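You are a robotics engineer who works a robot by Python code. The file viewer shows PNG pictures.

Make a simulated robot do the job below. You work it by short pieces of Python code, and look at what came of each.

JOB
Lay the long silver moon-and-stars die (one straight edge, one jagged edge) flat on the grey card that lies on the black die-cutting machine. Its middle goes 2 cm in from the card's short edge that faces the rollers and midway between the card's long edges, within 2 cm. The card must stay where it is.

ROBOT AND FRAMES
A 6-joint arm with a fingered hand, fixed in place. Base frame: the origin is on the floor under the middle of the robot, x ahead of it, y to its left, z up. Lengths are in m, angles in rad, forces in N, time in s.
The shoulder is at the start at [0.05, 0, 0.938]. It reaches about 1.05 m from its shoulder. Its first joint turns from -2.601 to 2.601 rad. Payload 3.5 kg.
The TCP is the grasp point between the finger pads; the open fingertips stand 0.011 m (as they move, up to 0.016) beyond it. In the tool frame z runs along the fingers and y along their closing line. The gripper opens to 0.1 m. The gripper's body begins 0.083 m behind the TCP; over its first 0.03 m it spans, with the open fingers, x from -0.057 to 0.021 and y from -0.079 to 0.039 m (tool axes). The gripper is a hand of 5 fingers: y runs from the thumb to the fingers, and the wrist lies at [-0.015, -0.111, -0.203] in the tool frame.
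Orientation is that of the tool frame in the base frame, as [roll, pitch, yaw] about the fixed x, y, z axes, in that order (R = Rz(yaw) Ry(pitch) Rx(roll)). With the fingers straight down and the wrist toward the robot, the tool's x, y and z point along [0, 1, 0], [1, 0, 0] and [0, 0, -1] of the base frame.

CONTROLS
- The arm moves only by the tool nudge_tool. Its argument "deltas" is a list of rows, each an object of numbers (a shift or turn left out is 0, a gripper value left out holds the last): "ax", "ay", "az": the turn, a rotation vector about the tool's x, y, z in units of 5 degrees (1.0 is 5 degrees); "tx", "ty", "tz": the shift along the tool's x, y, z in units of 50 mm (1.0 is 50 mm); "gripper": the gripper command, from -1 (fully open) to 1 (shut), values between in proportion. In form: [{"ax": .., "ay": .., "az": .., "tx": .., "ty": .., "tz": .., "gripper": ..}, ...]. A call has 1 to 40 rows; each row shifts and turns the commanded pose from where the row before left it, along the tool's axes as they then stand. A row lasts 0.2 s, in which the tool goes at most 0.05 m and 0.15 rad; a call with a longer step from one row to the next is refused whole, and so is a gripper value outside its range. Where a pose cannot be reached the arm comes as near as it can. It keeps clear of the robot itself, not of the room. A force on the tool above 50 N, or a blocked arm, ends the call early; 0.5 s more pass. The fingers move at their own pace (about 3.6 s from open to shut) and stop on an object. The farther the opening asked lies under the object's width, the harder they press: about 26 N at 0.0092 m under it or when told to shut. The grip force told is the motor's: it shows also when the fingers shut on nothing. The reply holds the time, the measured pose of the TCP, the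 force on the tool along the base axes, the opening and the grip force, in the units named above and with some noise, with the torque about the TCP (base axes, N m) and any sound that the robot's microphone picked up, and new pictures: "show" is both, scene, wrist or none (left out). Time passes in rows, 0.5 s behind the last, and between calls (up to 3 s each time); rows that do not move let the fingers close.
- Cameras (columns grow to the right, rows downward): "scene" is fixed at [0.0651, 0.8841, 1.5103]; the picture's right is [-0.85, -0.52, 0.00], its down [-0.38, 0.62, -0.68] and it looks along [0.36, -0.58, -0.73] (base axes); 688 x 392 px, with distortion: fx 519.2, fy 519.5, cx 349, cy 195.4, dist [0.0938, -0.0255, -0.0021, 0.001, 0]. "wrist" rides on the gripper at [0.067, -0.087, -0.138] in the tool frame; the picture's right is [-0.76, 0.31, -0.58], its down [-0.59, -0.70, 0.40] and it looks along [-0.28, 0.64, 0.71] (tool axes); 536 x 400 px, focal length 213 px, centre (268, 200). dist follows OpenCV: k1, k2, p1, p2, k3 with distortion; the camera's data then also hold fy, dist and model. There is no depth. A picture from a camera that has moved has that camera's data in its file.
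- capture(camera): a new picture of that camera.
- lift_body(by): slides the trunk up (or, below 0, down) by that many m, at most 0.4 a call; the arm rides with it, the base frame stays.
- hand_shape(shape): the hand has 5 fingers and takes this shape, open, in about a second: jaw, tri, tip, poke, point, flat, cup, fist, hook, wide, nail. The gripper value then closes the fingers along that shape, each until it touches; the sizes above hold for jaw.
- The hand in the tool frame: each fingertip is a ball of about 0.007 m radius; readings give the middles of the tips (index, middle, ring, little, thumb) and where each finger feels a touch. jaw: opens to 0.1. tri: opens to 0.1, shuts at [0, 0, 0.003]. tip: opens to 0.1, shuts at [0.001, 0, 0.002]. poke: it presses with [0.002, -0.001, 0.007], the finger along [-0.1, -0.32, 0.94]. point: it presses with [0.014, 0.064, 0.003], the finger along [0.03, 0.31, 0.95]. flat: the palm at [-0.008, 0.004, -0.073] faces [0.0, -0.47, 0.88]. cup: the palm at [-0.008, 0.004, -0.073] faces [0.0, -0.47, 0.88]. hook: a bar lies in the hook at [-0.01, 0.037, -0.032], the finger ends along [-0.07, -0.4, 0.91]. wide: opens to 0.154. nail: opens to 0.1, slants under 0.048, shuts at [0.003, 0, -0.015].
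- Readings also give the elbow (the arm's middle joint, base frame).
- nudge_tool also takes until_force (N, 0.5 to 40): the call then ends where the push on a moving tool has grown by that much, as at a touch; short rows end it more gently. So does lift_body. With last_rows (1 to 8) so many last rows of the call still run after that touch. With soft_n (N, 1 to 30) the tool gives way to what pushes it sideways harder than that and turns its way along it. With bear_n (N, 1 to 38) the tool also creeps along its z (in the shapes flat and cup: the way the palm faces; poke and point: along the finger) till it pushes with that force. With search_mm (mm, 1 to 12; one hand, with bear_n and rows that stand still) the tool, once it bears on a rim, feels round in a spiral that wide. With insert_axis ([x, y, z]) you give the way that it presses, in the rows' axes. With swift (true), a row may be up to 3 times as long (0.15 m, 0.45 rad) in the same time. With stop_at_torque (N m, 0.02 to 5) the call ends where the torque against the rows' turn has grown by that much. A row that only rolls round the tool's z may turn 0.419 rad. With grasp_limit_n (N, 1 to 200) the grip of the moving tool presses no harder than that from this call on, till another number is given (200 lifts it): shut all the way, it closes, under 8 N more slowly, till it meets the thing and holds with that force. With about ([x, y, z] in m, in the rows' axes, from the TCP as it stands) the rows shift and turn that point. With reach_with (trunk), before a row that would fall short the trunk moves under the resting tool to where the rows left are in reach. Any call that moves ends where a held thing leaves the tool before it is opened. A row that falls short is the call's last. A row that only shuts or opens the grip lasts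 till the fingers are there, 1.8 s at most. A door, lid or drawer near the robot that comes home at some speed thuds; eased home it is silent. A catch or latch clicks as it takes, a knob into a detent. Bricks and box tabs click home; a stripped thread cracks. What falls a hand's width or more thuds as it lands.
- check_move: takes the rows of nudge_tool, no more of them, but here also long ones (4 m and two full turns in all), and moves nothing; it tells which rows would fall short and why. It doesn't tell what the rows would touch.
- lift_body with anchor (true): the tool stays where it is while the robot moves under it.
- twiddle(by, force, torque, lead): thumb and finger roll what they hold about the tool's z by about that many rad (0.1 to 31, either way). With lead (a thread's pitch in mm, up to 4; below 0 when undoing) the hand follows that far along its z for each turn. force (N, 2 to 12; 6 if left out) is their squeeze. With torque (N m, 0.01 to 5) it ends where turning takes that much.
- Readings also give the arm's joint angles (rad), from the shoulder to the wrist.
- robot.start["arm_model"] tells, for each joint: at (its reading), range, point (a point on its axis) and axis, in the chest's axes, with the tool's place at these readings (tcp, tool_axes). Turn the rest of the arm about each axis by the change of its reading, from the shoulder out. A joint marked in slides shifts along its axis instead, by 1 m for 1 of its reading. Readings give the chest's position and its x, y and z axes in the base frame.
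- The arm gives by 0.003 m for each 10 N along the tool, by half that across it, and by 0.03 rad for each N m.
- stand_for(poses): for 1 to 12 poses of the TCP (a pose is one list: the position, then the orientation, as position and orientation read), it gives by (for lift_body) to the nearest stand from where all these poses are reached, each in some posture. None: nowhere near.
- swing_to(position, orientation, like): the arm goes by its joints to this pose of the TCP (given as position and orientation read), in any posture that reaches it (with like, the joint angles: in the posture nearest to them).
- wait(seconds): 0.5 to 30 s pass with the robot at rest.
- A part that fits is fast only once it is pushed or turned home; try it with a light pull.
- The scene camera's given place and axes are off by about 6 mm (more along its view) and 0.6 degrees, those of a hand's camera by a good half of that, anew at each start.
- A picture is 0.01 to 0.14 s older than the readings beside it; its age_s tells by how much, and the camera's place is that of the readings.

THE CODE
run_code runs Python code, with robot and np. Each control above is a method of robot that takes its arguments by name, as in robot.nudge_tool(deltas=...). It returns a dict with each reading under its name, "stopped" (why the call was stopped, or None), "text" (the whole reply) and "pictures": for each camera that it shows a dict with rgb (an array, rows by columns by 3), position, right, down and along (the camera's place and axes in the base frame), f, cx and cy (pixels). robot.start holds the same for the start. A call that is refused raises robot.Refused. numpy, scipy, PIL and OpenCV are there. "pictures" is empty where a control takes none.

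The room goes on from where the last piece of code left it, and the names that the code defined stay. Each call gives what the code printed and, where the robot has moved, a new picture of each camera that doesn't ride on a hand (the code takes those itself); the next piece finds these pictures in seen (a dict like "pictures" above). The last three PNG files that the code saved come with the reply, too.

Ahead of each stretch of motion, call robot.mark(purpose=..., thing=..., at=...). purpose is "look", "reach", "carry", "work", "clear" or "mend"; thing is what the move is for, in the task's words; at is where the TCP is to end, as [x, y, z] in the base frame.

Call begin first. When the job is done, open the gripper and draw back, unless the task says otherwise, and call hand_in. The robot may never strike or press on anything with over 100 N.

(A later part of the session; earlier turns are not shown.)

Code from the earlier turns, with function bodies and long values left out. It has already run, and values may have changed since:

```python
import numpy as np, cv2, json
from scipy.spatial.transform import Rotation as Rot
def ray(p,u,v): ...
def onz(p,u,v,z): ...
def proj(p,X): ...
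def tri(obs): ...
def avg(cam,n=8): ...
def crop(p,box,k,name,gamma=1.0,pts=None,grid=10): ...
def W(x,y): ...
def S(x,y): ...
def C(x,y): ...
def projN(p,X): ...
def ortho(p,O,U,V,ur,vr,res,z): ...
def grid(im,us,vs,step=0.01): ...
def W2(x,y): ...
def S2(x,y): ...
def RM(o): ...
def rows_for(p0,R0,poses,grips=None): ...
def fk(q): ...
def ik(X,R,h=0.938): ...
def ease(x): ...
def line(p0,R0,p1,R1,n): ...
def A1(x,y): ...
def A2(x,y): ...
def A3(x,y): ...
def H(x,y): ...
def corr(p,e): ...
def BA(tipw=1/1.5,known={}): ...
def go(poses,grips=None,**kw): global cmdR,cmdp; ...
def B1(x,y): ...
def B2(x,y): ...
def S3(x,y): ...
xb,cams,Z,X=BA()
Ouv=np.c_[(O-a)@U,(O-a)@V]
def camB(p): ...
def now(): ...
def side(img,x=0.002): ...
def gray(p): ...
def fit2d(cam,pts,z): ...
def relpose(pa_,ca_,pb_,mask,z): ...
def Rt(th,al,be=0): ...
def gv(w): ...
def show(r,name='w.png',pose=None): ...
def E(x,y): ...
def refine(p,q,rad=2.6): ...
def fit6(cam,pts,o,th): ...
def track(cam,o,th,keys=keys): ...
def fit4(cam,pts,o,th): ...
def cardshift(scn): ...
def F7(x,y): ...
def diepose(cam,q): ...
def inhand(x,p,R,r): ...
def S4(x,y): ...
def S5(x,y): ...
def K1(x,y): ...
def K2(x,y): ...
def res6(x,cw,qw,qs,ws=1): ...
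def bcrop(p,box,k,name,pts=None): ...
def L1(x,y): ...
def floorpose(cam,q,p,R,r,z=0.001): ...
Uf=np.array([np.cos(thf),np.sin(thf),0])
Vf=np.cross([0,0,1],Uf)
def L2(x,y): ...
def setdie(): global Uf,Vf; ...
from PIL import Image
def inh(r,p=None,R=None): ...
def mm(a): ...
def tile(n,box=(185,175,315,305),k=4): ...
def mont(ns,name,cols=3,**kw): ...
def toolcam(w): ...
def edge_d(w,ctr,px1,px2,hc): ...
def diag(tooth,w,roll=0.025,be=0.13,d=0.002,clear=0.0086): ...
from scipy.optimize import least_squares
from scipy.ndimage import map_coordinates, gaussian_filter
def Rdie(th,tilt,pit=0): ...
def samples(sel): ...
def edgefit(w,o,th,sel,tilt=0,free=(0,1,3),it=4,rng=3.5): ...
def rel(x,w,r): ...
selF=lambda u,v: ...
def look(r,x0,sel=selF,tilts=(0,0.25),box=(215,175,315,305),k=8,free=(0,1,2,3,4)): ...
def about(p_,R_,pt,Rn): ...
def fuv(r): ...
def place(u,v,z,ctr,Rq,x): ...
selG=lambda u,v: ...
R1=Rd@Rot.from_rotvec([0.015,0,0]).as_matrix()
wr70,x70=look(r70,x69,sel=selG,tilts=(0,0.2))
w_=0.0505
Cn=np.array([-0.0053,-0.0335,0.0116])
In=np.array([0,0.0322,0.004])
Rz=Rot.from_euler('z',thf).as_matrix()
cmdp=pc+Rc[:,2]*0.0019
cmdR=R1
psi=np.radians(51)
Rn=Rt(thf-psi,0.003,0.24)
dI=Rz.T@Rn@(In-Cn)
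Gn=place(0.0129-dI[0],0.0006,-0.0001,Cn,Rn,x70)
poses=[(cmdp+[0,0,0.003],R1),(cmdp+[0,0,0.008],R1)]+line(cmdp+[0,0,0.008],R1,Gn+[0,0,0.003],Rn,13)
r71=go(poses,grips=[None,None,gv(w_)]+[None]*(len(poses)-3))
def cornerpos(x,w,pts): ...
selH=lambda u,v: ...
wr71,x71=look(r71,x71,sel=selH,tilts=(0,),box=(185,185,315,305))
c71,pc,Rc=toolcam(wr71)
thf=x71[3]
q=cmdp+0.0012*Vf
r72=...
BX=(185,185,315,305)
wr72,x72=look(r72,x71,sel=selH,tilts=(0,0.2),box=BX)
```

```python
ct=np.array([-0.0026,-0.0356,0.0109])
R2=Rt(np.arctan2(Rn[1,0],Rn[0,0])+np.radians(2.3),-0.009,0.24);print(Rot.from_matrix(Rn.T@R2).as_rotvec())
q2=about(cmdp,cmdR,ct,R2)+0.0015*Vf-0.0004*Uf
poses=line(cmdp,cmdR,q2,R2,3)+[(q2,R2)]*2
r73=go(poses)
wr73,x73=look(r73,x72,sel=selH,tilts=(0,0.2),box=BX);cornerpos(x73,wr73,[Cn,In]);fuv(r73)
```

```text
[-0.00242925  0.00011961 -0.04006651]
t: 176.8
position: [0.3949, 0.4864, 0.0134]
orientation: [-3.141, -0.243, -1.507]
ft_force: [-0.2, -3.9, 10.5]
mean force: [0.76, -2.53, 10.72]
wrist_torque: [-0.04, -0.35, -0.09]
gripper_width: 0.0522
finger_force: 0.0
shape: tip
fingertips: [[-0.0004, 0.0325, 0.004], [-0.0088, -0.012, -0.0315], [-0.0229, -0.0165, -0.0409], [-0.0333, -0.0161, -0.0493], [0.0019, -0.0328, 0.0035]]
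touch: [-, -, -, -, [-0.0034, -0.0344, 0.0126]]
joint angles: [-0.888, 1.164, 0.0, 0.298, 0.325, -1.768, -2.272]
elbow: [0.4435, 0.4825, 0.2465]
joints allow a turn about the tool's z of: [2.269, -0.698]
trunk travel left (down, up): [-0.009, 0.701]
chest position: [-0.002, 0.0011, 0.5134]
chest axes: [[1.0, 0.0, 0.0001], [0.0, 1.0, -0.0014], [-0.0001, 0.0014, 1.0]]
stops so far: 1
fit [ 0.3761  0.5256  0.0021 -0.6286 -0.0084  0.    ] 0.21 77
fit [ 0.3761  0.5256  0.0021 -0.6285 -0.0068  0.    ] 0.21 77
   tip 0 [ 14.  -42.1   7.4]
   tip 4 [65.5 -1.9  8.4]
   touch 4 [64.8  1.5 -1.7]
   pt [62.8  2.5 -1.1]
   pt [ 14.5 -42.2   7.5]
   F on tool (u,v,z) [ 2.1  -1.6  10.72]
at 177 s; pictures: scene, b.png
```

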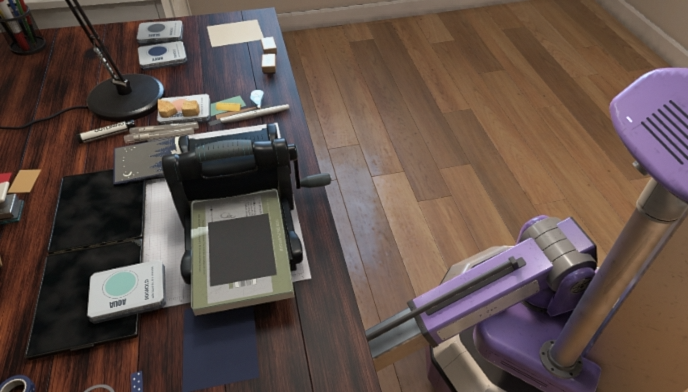

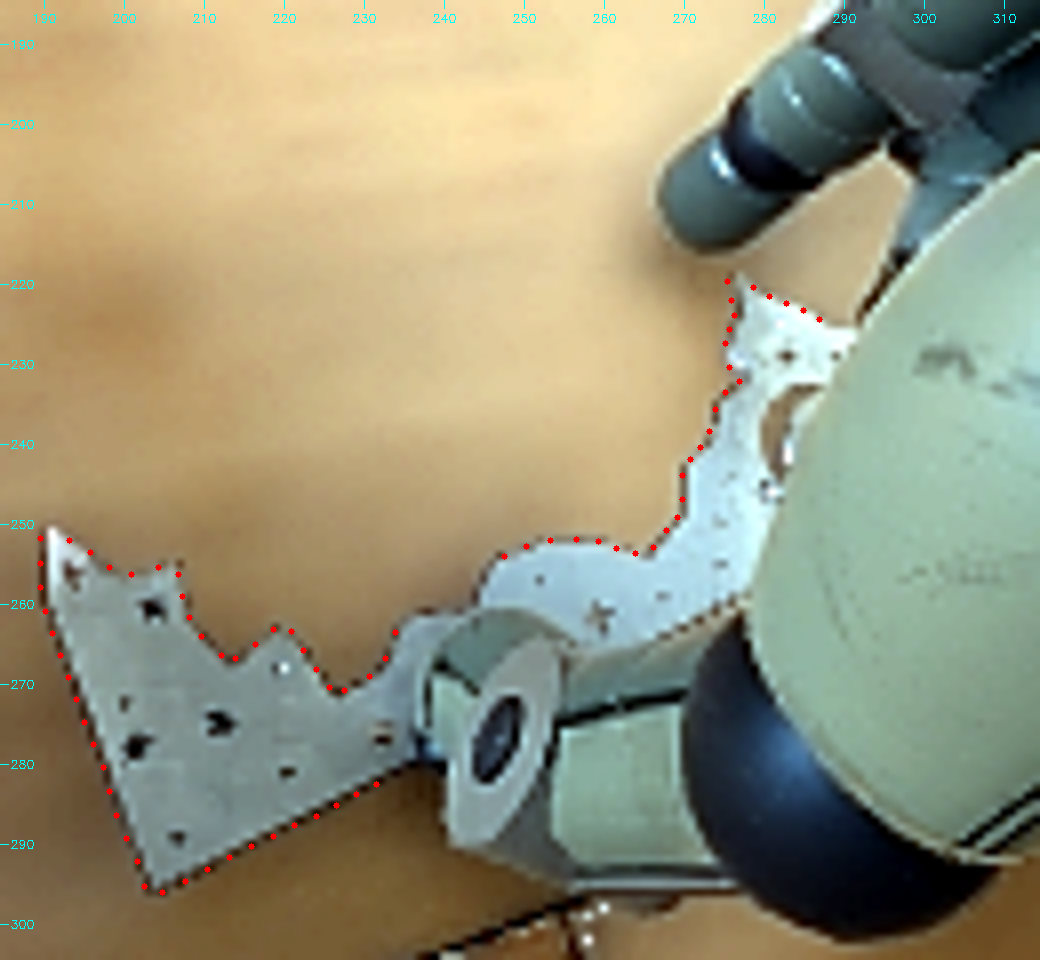

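```python
R3=Rt(np.arctan2(R2[1,0],R2[0,0])+np.radians(1.0),-0.014,0.24)
q3=about(cmdp,cmdR,ct,R3)+0.0012*Vf+0.0003*Uf
poses=line(cmdp,cmdR,q3,R3,2)+[(q3,R3)]*4
r74=go(poses)
wr74,x74=look(r74,x73,sel=selH,tilts=(0,0.2),box=BX);cornerpos(x74,wr74,[Cn,In]);fuv(r74)
```

```text
t: 178.6
position: [0.3946, 0.485, 0.0114]
orientation: [3.136, -0.243, -1.487]
ft_force: [0.8, -5.4, 9.4]
mean force: [0.09, -5.11, 10.17]
wrist_torque: [0.02, -0.28, -0.15]
gripper_width: 0.0558
finger_force: 0.0
shape: tip
fingertips: [[-0.0004, 0.0325, 0.004], [-0.0088, -0.012, -0.0315], [-0.0229, -0.0165, -0.0409], [-0.0333, -0.0161, -0.0493], [0.0, -0.0333, 0.0027]]
touch: [-, -, -, -, [-0.0057, -0.0326, 0.0104]]
joint angles: [-0.888, 1.164, 0.0, 0.302, 0.318, -1.778, -2.288]
elbow: [0.447, 0.4869, 0.2446]
joints allow a turn about the tool's z of: [2.269, -0.698]
trunk travel left (down, up): [-0.009, 0.701]
chest position: [-0.002, 0.0012, 0.5133]
chest axes: [[1.0, 0.0, 0.0], [0.0, 1.0, -0.0015], [0.0, 0.0015, 1.0]]
stops so far: 1
fit [ 0.3773  0.5245  0.002  -0.6313  0.0084  0.    ] 0.19 76
fit [ 0.3773  0.5245  0.0019 -0.6314  0.0117  0.    ] 0.19 76
   tip 0 [ 15.7 -42.7   7.4]
   tip 4 [65.5  0.4  8.4]
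   touch 4 [62.5  2.7 -0.5]
   pt [63.6  2.8 -1.5]
   pt [ 16.2 -42.8   7.5]
   F on tool (u,v,z) [ 3.08 -4.08 10.17]
at 179 s; pictures: scene, b.png
```

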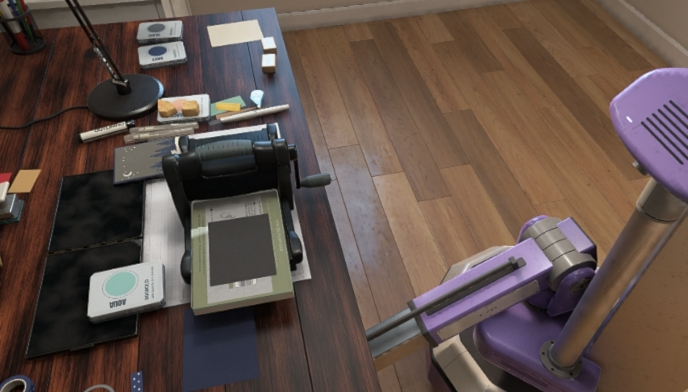

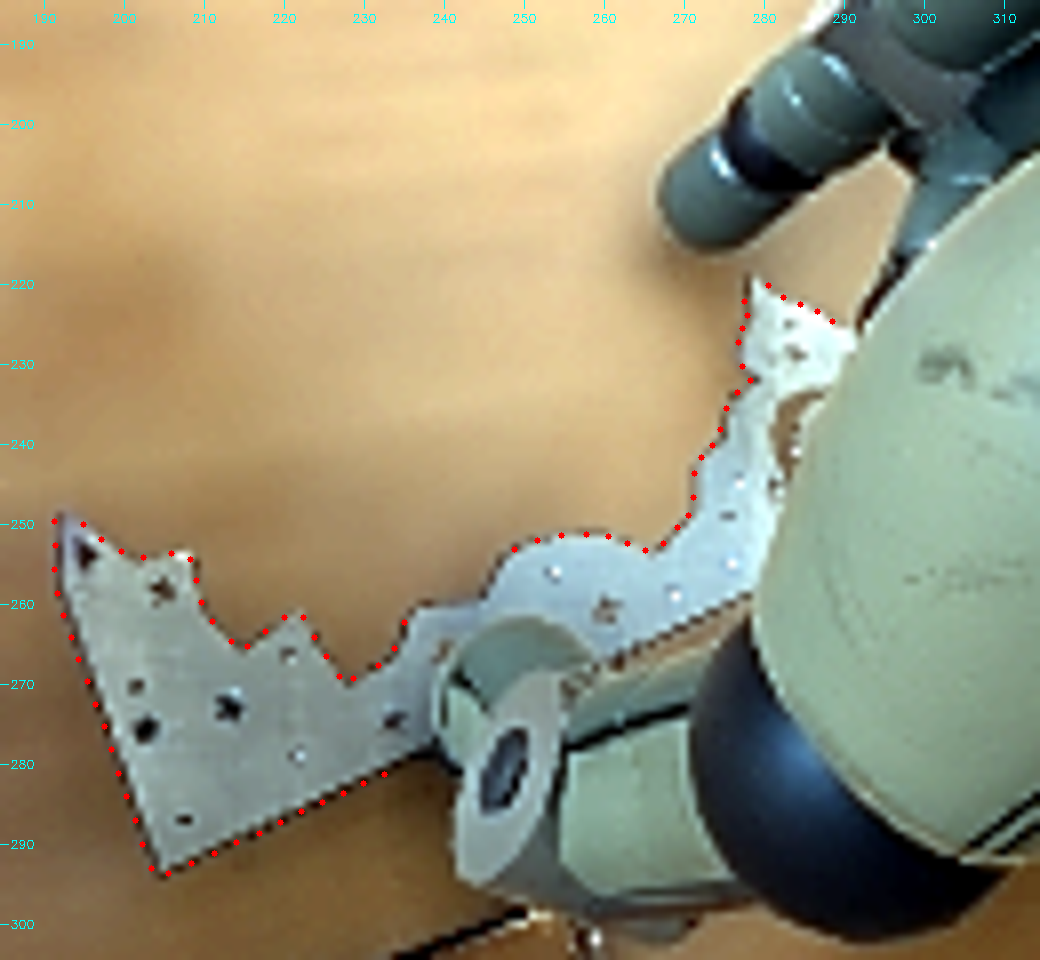

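```python
R4=Rt(np.arctan2(R3[1,0],R3[0,0]),-0.008,0.16)
q4=about(cmdp,cmdR,np.array([-0.0015,-0.034,0.0115]),R4)+0.0008*Uf
poses=line(cmdp,cmdR,q4,R4,3)+[(q4,R4)]*3
r75=go(poses)
wr75,x75=look(r75,x74,sel=selH,tilts=(0,0.2),box=BX);cornerpos(x75,wr75,[Cn,In]);fuv(r75)
```

```text
t: 180.3
position: [0.3942, 0.4855, 0.0119]
orientation: [3.137, -0.164, -1.478]
ft_force: [-2.7, 3.4, 8.1]
mean force: [-0.46, 1.45, 7.0]
wrist_torque: [0.06, -0.23, 0.09]
gripper_width: 0.0505
finger_force: 0.0
shape: tip
fingertips: [[-0.0004, 0.0325, 0.004], [-0.0086, -0.0108, -0.0325], [-0.0226, -0.0156, -0.0414], [-0.0333, -0.0161, -0.0493], [-0.0011, -0.0295, 0.0036]]
touch: [-, -, -, -, [-0.0026, -0.0324, 0.0114]]
joint angles: [-0.876, 1.164, 0.0, 0.29, 0.347, -1.738, -2.347]
elbow: [0.4454, 0.4725, 0.2529]
joints allow a turn about the tool's z of: [2.269, -0.698]
trunk travel left (down, up): [-0.009, 0.701]
chest position: [-0.002, 0.0012, 0.5134]
chest axes: [[1.0, 0.0002, 0.0], [-0.0002, 1.0, -0.0015], [0.0, 0.0015, 1.0]]
stops so far: 1
fit [ 0.3755  0.5244  0.0028 -0.6315  0.0026  0.    ] 0.18 76
fit [ 0.3755  0.5244  0.0028 -0.6314  0.003   0.    ] 0.18 76
   tip 0 [ 14.9 -42.3   7.4]
   tip 4 [60.9 -0.6  7.5]
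   touch 4 [62.9  1.4 -0.4]
   pt [62.   4.1 -1.1]
   pt [ 15.4 -42.4   7.5]
   F on tool (u,v,z) [-1.23  0.9   7.  ]
at 180 s; pictures: scene, b.png
```

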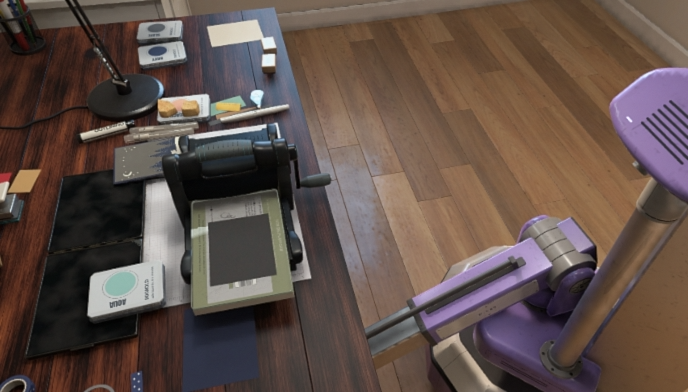

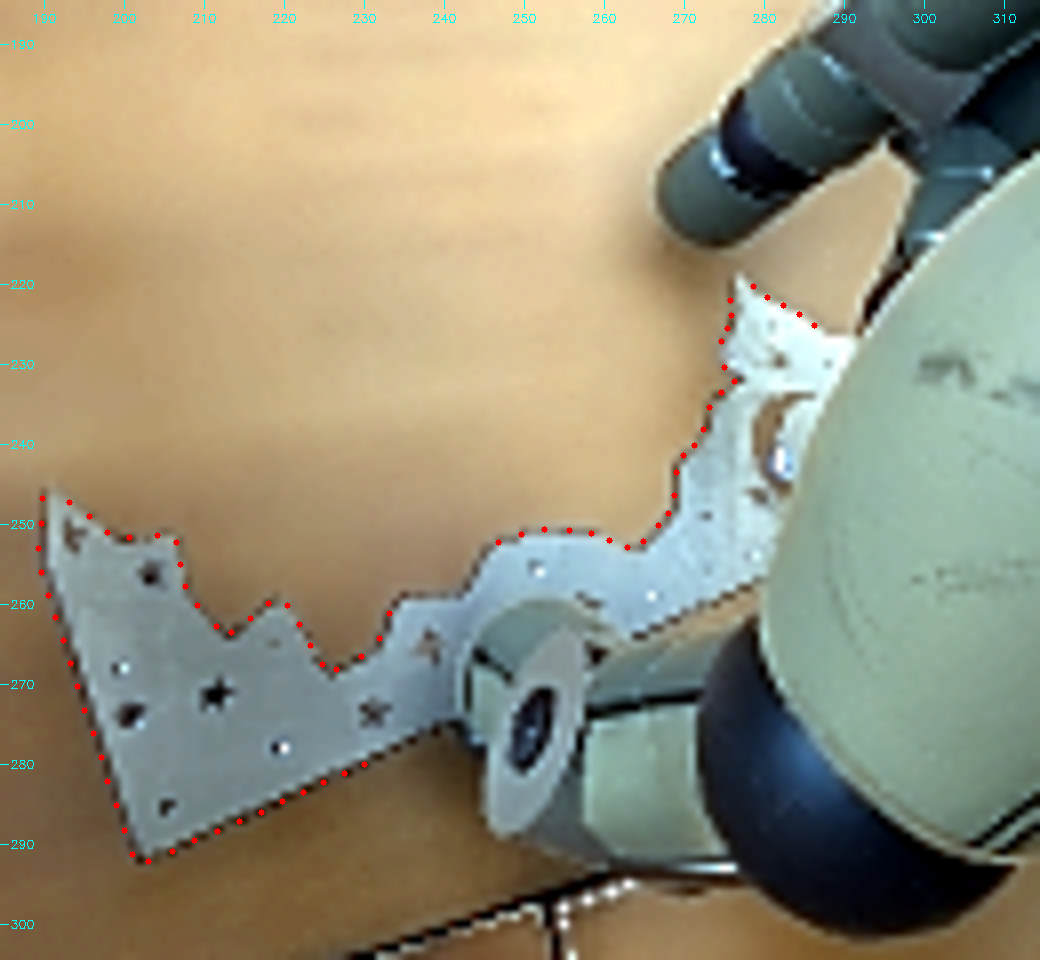

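```python
r76=robot.wait(seconds=1.0);print(r76['text'])
wr76,x76=look(r76,x75,sel=selH,tilts=(0,),box=BX);cornerpos(x76,wr76,[Cn,In]);fuv(r76)
```

```text
t: 181.3
position: [0.394, 0.485, 0.0123]
orientation: [3.136, -0.164, -1.477]
ft_force: [-4.5, 2.9, 8.4]
mean force: [-3.16, 2.6, 8.19]
wrist_torque: [0.08, -0.21, 0.13]
gripper_width: 0.0572
finger_force: 0.0
shape: tip
fingertips: [[-0.0004, 0.0325, 0.004], [-0.0086, -0.0108, -0.0325], [-0.0226, -0.0156, -0.0414], [-0.0333, -0.0161, -0.0493], [0.0002, -0.0336, 0.0015]]
touch: [-, -, -, -, [-0.0049, -0.0331, 0.0113]]
joint angles: [-0.876, 1.164, 0.0, 0.29, 0.347, -1.738, -2.347]
elbow: [0.4424, 0.472, 0.2524]
trunk travel left (down, up): [-0.009, 0.701]
chest position: [-0.002, 0.0012, 0.5133]
chest axes: [[1.0, 0.0, 0.0], [0.0, 1.0, -0.0015], [0.0, 0.0015, 1.0]]
stops so far: 1
fit [ 0.3772  0.526   0.0019 -0.6329  0.0117  0.    ] 0.19 76
   tip 0 [ 15.3 -42.    6.5]
   tip 4 [64.9  1.7  8.5]
   touch 4 [62.2  3.8 -2. ]
   pt [62.3  4.4 -2.3]
   pt [ 15.8 -42.1   6.5]
   F on tool (u,v,z) [-4.09  0.24  8.19]
at 183 s; pictures: scene, b.png
```

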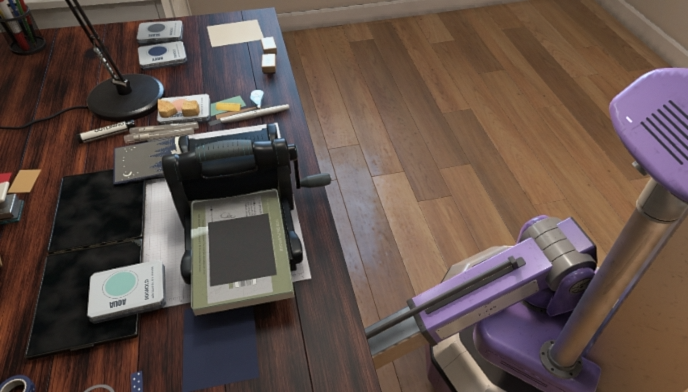

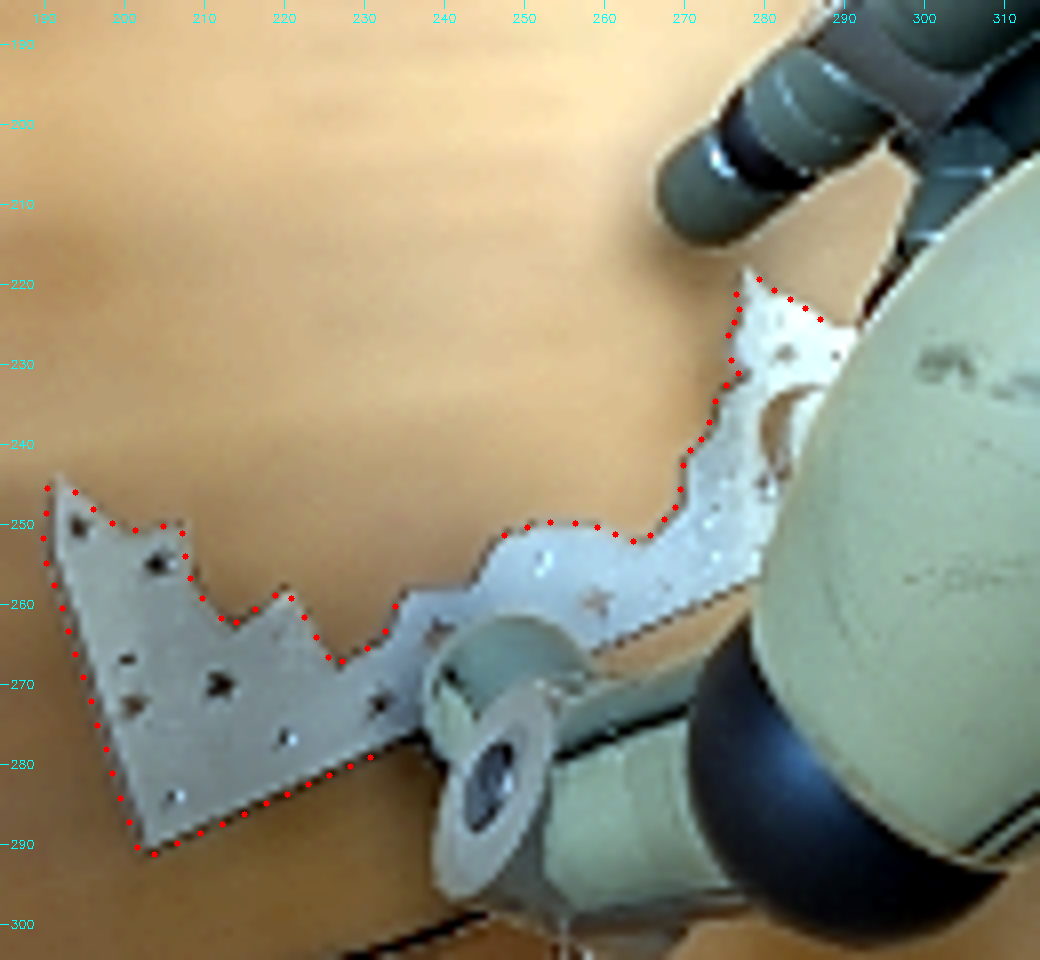

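```python
af=np.array([0.3765,0.5253,0.002]);thf=-0.6315;setdie();Rz=Rot.from_euler('z',thf).as_matrix()
xd=np.r_[af,thf]
w_=0.040;psi=np.radians(43)
Ci=np.array([0.0045,0.0272,-0.0052]);Tc=np.array([0.0065,-0.0215,-0.0085])
Rn=Rt(thf-psi,-0.008,-0.10)
Gn=place(0.0129,-0.0326,-0.0004,Ci,Rn,xd);print(Gn,(1000*Rz.T@(Gn+Rn@Tc-af)).round(1))
c76,pc,Rc=toolcam(wr76)
cmdp=pc+Rc[:,2]*0.0025;cmdR=R4
Tb=np.array([0.0015,-0.0275,-0.0075])
for ps in (20,10,0):
    Re=Rt(thf-np.radians(ps),0,0.02);Ge=about(Gn,Rn,Tb,Re)+[0,0,0.002]
    print(ps,robot.check_move(deltas=rows_for(cmdp,cmdR,[(cmdp+[0,0,0.012],R4),(Gn+[0,0,0.03],Rn),(Gn-[0,0,0.007],Rn),(Ge,Re)]))['text'][:200])
```

```text
[ 0.39340345  0.50138749 -0.00334185] [47.8  1.5  2.3]
20 every row is in reach
fingertips at the last pose, as now bent (base frame): [[0.369, 0.47, -0.007], [0.4, 0.502, 0.03], [0.396, 0.517, 0.037], [0.39, 0.525, 0.045], [0.425, 0.505, -0.004]]
10 every row is in reach
fingertips at the last pose, as now bent (base frame): [[0.376, 0.462, -0.007], [0.401, 0.498, 0.03], [0.394, 0.513, 0.037], [0.387, 0.52, 0.045], [0.424, 0.506, -0.004]]
0 would fall short: row 4 (row 4: joint 6 at its end (1 is at the shoulder); short by 0.004 m and 0.14 rad; no clear posture reaches the last pose from here; it does with the tool turned by [0.035, -0.2
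at 183 s; pictures: scene
```

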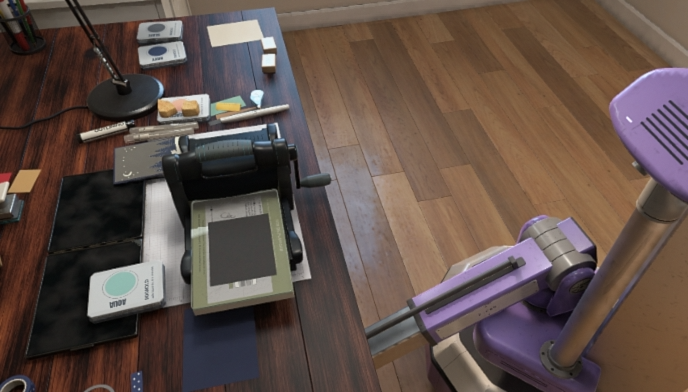

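```python
robot.mark(purpose='mend',thing='long silver moon-and-stars die',at=[float(x) for x in Gn])
top=np.r_[Gn[:2],0.025]
r=go([(cmdp+[0,0,0.004],R4),(cmdp+[0,0,0.009],R4)]+line(cmdp+[0,0,0.009],R4,top,Rn,4))
r=robot.hand_shape(shape='nail');print(r['position'],r['ft_force'])
poses=[(top,Rn)]*8+line(top,Rn,Gn+[0,0,0.0045],Rn,7)
r77=go(poses,grips=[gv(w_)]+[None]*14)
selN=lambda u,v: (v>-0.1 and u>66) or (v<=-0.1 and (u>22))
wr77,x77=look(r77,xd,sel=selN,tilts=(0,),box=(180,180,315,305));cornerpos(x77,wr77,[Ci,Tc])
c77,pc,Rc=toolcam(wr77)
bcrop(wr77,(240,190,305,275),12,'b2.png',[proj(c77,pc+Rc@q) for q in (Ci,Tc)])
```

```text
t: 184.2
position: [0.392, 0.4996, 0.0238]
orientation: [3.127, 0.098, -1.378]
ft_force: [0.4, 0.1, -0.3]
wrist_torque: [0.04, -0.02, 0.02]
gripper_width: 0.0546
finger_force: 0.1
shape: tip
fingertips: [[-0.0004, 0.0325, 0.004], [-0.0086, -0.0108, -0.0325], [-0.0226, -0.0156, -0.0414], [-0.0333, -0.0161, -0.0493], [0.0002, -0.0341, 0.0029]]
joint angles: [-0.848, 1.175, 0.0, 0.265, 0.454, -1.672, -2.59]
elbow: [0.4438, 0.4469, 0.2658]
joints allow a turn about the tool's z of: [2.269, -0.524]
trunk travel left (down, up): [-0.009, 0.701]
chest position: [-0.0018, 0.0014, 0.5133]
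chest axes: [[1.0, 0.0, -0.0004], [0.0, 1.0, -0.0019], [0.0004, 0.0019, 1.0]]
stops so far: 1
[0.392, 0.4995, 0.0236] [-0.2, 0.0, -1.1]
t: 189.6
position: [0.391, 0.4991, 0.0007]
orientation: [3.127, 0.098, -1.38]
ft_force: [-0.4, 0.5, 0.0]
wrist_torque: [-0.04, 0.01, -0.06]
gripper_width: 0.0405
finger_force: 0.2
shape: nail
fingertips: [[0.0019, 0.0273, -0.0138], [-0.0086, -0.0108, -0.0325], [-0.0226, -0.0156, -0.0414], [-0.0333, -0.0161, -0.0493], [0.002, -0.0278, -0.0144]]
joint angles: [-0.85, 1.147, 0.0, 0.274, 0.454, -1.646, -2.601]
elbow: [0.4432, 0.4502, 0.2454]
joints allow a turn about the tool's z of: [2.094, -0.524]
trunk travel left (down, up): [-0.009, 0.701]
chest position: [-0.0018, 0.0014, 0.5133]
chest axes: [[1.0, 0.0, -0.0004], [0.0, 1.0, -0.0019], [0.0004, 0.0019, 1.0]]
stops so far: 1
fit [ 0.3772  0.5238  0.0015 -0.6332  0.0426  0.    ] 0.13 75
   tip 0 [ 11.3 -33.4  13.6]
   tip 4 [48.8  7.  13.3]
   pt [ 12.6 -34.6   4.8]
   pt [47.3 -0.3  7.1]
at 190 s; pictures: scene, b.png, b2.png
```

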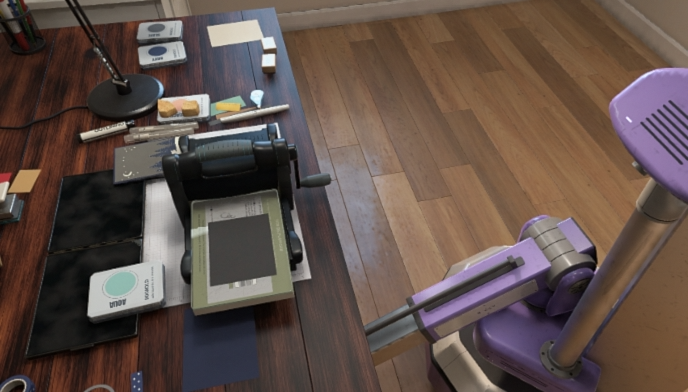

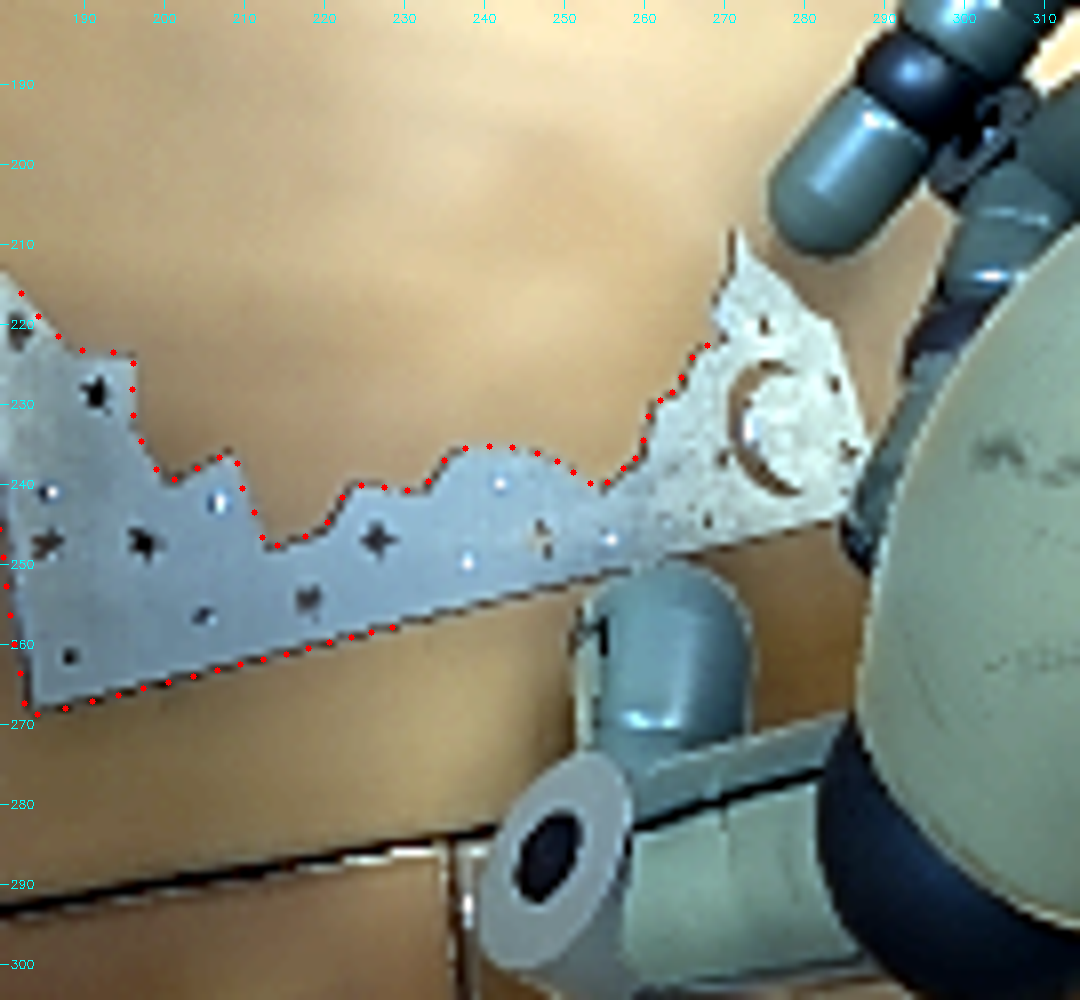

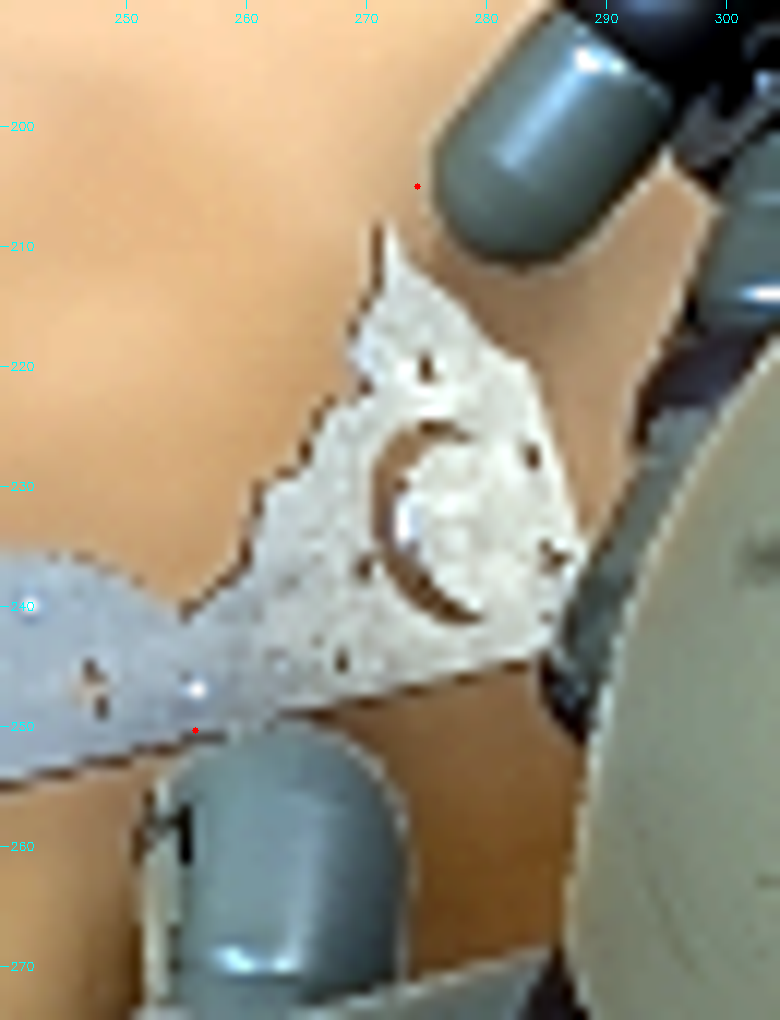

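```python
selN=lambda u,v: (v>-0.1 and (u>52 or 6<u<26)) or (v<=-0.1 and not (u<2 and v>-9) and not (u<20 and v<-25.5))
BX=(165,180,305,305)
for fr in ((0,1,2,3),(0,1,2,3,4),(0,1,2,3,4,5)):
    f=edgefit(wr77,x77[:3],x77[3],selN,free=fr);print(f[0].round(4),round(f[1],2));cornerpos(f[0],wr77,[Ci,Tc])
for z in (0.001,0.002,0.003):
    P_=onz(c77,271.6,207.6,z);print(z,(1000*Rz.T@(pc+Rc@Ci-P_)).round(1))
print(pc)
f=edgefit(wr77,x77[:3],x77[3],selN,free=(0,1,2,3));x77=f[0]
bcrop(wr77,BX,8,'b.png',[proj(c77,x77[:3]+Rdie(*x77[3:])@np.r_[q,0]) for q in Ouv])
```

```text
[ 0.3775  0.5243  0.0017 -0.6406  0.      0.    ] 0.18
   pt [ 12.9 -35.1   4.5]
   pt [47.4 -0.5  6.8]
[ 0.3775  0.5243  0.0014 -0.6401  0.023   0.    ] 0.18
   pt [ 12.9 -35.1   4.9]
   pt [47.4 -0.5  7.2]
[ 0.378   0.5239  0.0018 -0.6396  0.0169 -0.0121] 0.16
   pt [ 12.3 -35.1   4.5]
   pt [46.8 -0.6  6.8]
0.001 [ 1.4 -0.6  5.3]
0.002 [ 0.3 -0.9  4.3]
0.003 [-0.8 -1.2  3.3]
[0.39255132 0.49853867 0.00110167]
at 190 s; pictures: b.png
```

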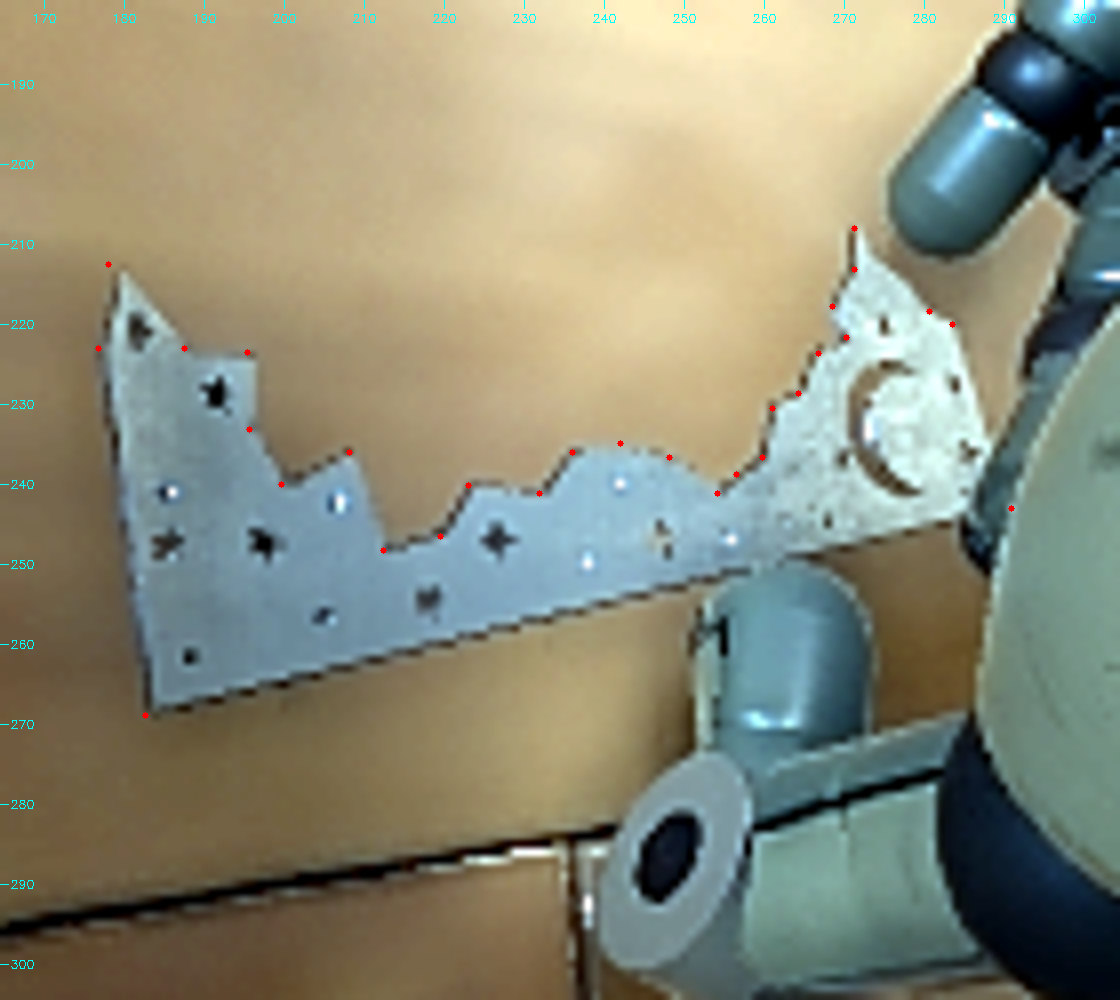

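```python
q=cmdp+0.0027*Vf-0.0003*Uf-[0,0,0.0032]
r78a=go([((cmdp+q)/2,Rn),(q,Rn)])
wr78a,x78a=look(r78a,x77,sel=selN,tilts=(0,),box=BX);cornerpos(x78a,wr78a,[Ci,Tc])
r78=go([(q,Rn)]*5,bear_n=7)
wr78,x78=look(r78,x77,sel=selN,tilts=(0,),box=BX);cornerpos(x78,wr78,[Ci,Tc]);fuv(r78)
bcrop(wr78a,BX,8,'b0.png');bcrop(wr78,BX,8,'b.png')
```

```text
t: 190.4
position: [0.3944, 0.5033, -0.003]
orientation: [3.127, 0.098, -1.38]
ft_force: [-0.2, 0.4, 0.1]
wrist_torque: [0.0, 0.0, 0.01]
gripper_width: 0.0405
finger_force: 0.0
shape: nail
fingertips: [[0.0019, 0.0273, -0.0138], [-0.0086, -0.0108, -0.0325], [-0.0226, -0.0156, -0.0414], [-0.0333, -0.0161, -0.0493], [0.002, -0.0278, -0.0144]]
joint angles: [-0.85, 1.145, 0.0, 0.279, 0.454, -1.644, -2.601]
elbow: [0.4452, 0.4512, 0.2401]
joints allow a turn about the tool's z of: [2.094, -0.524]
trunk travel left (down, up): [-0.009, 0.701]
chest position: [-0.0018, 0.0014, 0.5133]
chest axes: [[1.0, 0.0, -0.0004], [0.0, 1.0, -0.0019], [0.0004, 0.0019, 1.0]]
stops so far: 1
fit [ 0.3776  0.5262  0.0013 -0.6385  0.0416  0.    ] 0.15 99
   tip 0 [ 11.4 -30.3  10.2]
   tip 4 [48.7 10.4 10. ]
   pt [ 12.7 -31.5   1.4]
   pt [47.2  3.   3.8]
t: 191.9
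position: [0.392, 0.5024, -0.0047]
orientation: [3.122, 0.098, -1.381]
ft_force: [-1.0, -0.8, 8.4]
mean force: [0.02, 0.09, 5.06]
wrist_torque: [-0.07, 0.2, -0.03]
gripper_width: 0.0401
finger_force: 0.2
shape: nail
fingertips: [[0.0019, 0.0273, -0.0138], [-0.0086, -0.0108, -0.0325], [-0.0226, -0.0156, -0.0414], [-0.0333, -0.0161, -0.0493], [0.0015, -0.0276, -0.0142]]
touch: [[0.0052, 0.0264, -0.0062], -, -, -, -]
joint angles: [-0.85, 1.141, 0.0, 0.281, 0.456, -1.644, -2.602]
elbow: [0.4456, 0.4514, 0.2399]
joints allow a turn about the tool's z of: [2.094, -0.524]
trunk travel left (down, up): [-0.009, 0.701]
chest position: [-0.002, 0.0011, 0.5134]
chest axes: [[1.0, 0.0, -0.0001], [0.0, 1.0, -0.0014], [0.0001, 0.0014, 1.0]]
stops so far: 1
fit [ 0.3773  0.5251  0.0015 -0.6391  0.0234  0.    ] 0.19 96
   tip 0 [ 10.9 -30.5   7.5]
   tip 4 [47.6 10.3  7. ]
   touch 0 [ 13.3 -31.7  -0.4]
   pt [ 12.2 -31.7  -1.3]
   pt [46.7  2.7  0.9]
   F on tool (u,v,z) [-0.04  0.08  5.06]
at 192 s; pictures: scene, b0.png, b.png
```

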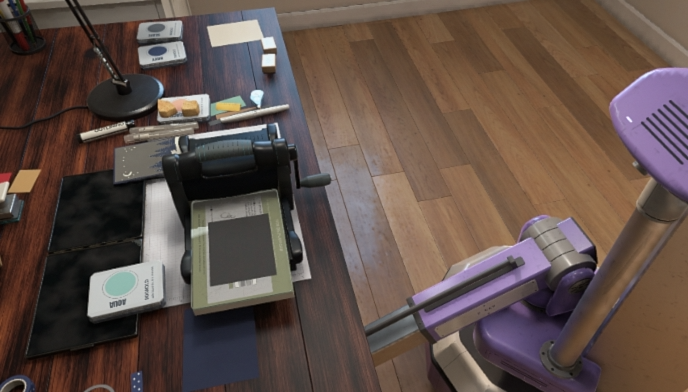

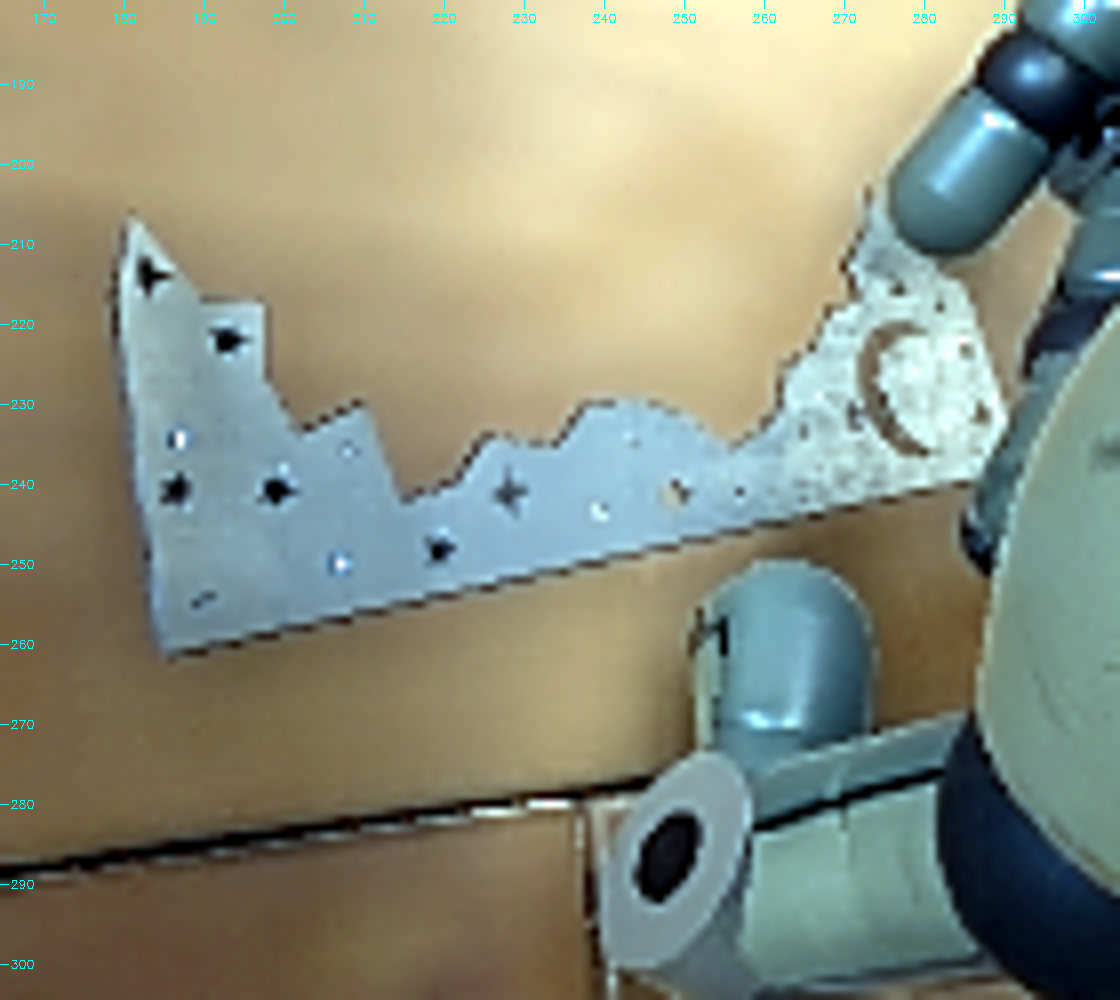

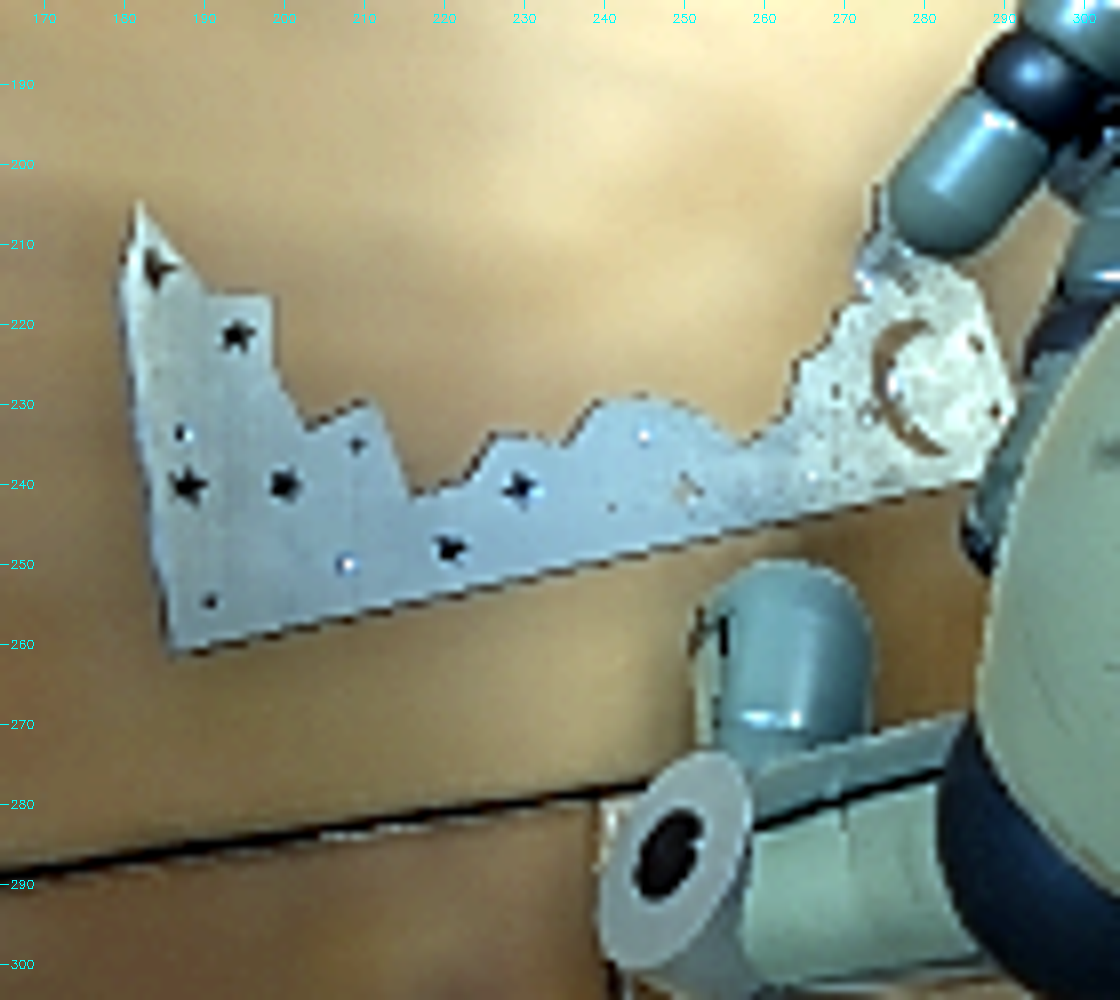

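```python
def hp(w,s=3,ch=None):
    im=w['rgb'].astype(float);g=np.log(im.mean(2)+5) if ch is None else np.log((im[...,0]+5)/(im[...,2]+5))
    g=gaussian_filter(g,0.9);return g-gaussian_filter(g,s) if s else g
def backN(c,px,z):
    return np.array([onz(c,u,v,z) for u,v in px])
def reg(wa,wb,px,z,ga,gb,free=range(6),x0=None,ctr=None):
    ca,cb=corr(wa,xb[6:12]),corr(wb,xb[6:12]);P_=backN(ca,px,z);va=ga[px[:,1],px[:,0]]
    ctr=af if ctr is None else ctr;fr=list(free);x=np.zeros(6) if x0 is None else x0.copy()
    def res(y):
        z_=x.copy();z_[fr]=y
        Q=Rot.from_rotvec(Rz@z_[3:]).apply(P_-ctr)+ctr+Rz@z_[:3];uv=np.array(projN(cb,Q));uv=uv if uv.shape[1]==2 else uv.T
        return map_coordinates(gb,[uv[:,1],uv[:,0]],order=3,prefilter=True)-va
    s=least_squares(res,x[fr],x_scale=np.array([1e-3]*3+[1e-2]*3)[fr],diff_step=None,loss='soft_l1',f_scale=0.02);x[fr]=s.x;return x,np.std(s.fun)/np.std(va)
def masks(w,x):
    c=corr(w,xb[6:12]);im=w['rgb'].astype(float);rb=gaussian_filter(np.log((im[...,0]+5)/(im[...,2]+5)),1.5)
    die=np.zeros(rb.shape,np.uint8);cv2.fillPoly(die,[np.round([proj(c,x[:3]+Rdie(x[3],0)@np.r_[q,0]) for q in Ouv]).astype(np.int32)],1)
    dd=cv2.dilate(die,np.ones((5,5),np.uint8))
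    hand=cv2.morphologyEx(((rb<0.55)&(dd==0)).astype(np.uint8),cv2.MORPH_OPEN,np.ones((5,5),np.uint8))
    fl=(cv2.dilate(hand|dd,np.ones((21,21),np.uint8))==0);fl[:60]=0;fl[-12:]=0;fl[:,:12]=0;fl[:,340:]=0
    dm=(dd>0)&(cv2.dilate(hand,np.ones((11,11),np.uint8))==0)
    return fl,dm
def diemove(wa,wb,x):
    fl,dm=masks(wa,x);ga,gb=hp(wa),hp(wb)
    gm=np.hypot(*np.gradient(ga))*fl;yy,xx=np.where(gm>np.percentile(gm[fl],88));px=np.c_[xx,yy]
    xf,e1=reg(wa,wb,px,x[2]-0.0006,ga,gb)
    yy,xx=np.where(dm);pd=np.c_[xx,yy]
    xd_,e2=reg(wa,wb,pd,x[2],hp(wa,3,1),hp(wb,3,1),free=(2,3,4),x0=xf)
    d=xd_-xf;zf=lambda u,v: round(1000*(d[2]+d[3]*v/1000-d[4]*u/1000),2)
    print('floor',(xf*1000).round(2),round(e1,2),'die',(d*1000).round(2),round(e2,2),'rise at (0,0),(50,0),(98,0),peak,tip:',zf(0,0),zf(50,0),zf(98,0),zf(13,-34),zf(95,-34))
    v=wa['rgb'].copy();v[px[:,1],px[:,0]]=(0,255,0);v[dm]=v[dm]//2+100;Image.fromarray(v).save('m.png')
diemove(wr77,wr78a,x77);diemove(wr78a,wr78,x78a);diemove(wr77,wr78,x77)
```

```text
floor [-1.07  1.62 -0.34  1.51 -1.44  0.53] 0.2 die [  0.     0.     0.11 -13.04   0.72   0.  ] 0.39 rise at (0,0),(50,0),(98,0),peak,tip: 0.11 0.08 0.04 0.55 0.49
floor [-0.96 -0.84 -1.05 -7.14  1.25 -1.55] 0.19 die [ 0.    0.   -0.41 -9.14 15.82  0.  ] 0.52 rise at (0,0),(50,0),(98,0),peak,tip: -0.41 -1.2 -1.96 -0.31 -1.6
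floor [-1.24  0.65 -0.64  0.54 -0.66 -0.97] 0.2 die [ 0.    0.   -0.18  5.34  2.85  0.  ] 0.33 rise at (0,0),(50,0),(98,0),peak,tip: -0.18 -0.32 -0.46 -0.4 -0.63
at 192 s; pictures: m.png
```

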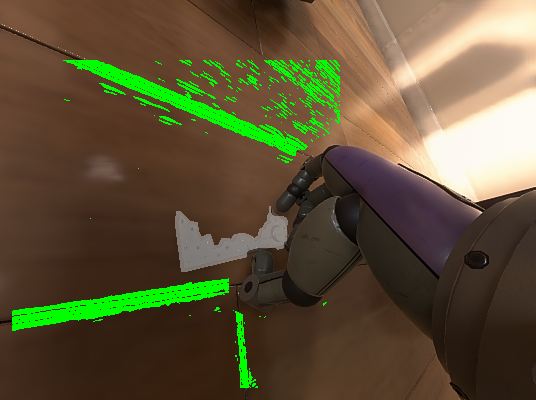

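```python
def dietilt(wa,wb,x):
    fl,dm=masks(wa,x);yy,xx=np.where(dm);pd=np.c_[xx,yy];out=[]
    for ch in (1,None):
        xd_,e2=reg(wa,wb,pd,x[2],hp(wa,3,ch),hp(wb,3,ch),free=(0,1,2,3,5));out.append(((xd_*1000).round(1).tolist(),round(e2,2)))
    print(out)
dietilt(wr77,wr78a,x77);dietilt(wr78a,wr78,x78a);dietilt(wr77,wr78,x77)
w2=avg('wrist',16);dietilt(wr78,w2,x78)
```

```text
[([-1.1, 1.8, -0.2, -5.7, 0.0, -0.9], np.float64(0.39)), ([-1.1, 1.8, -0.2, -4.9, 0.0, -0.4], np.float64(0.57))]
[([0.2, -1.1, -0.4, 3.5, 0.0, -1.1], np.float64(0.36)), ([0.2, -1.1, -0.4, 10.6, 0.0, -1.4], np.float64(0.39))]
[([-1.0, 0.7, -0.5, 8.9, 0.0, -2.1], np.float64(0.32)), ([-0.9, 0.8, -0.5, 10.2, 0.0, -2.4], np.float64(0.57))]
[([-0.0, -0.0, -0.0, -0.8, 0.0, 0.2], np.float64(0.05)), ([-0.0, 0.0, -0.0, 0.1, 0.0, -0.0], np.float64(0.02))]
at 192 s; pictures: none, as the robot has not moved
```

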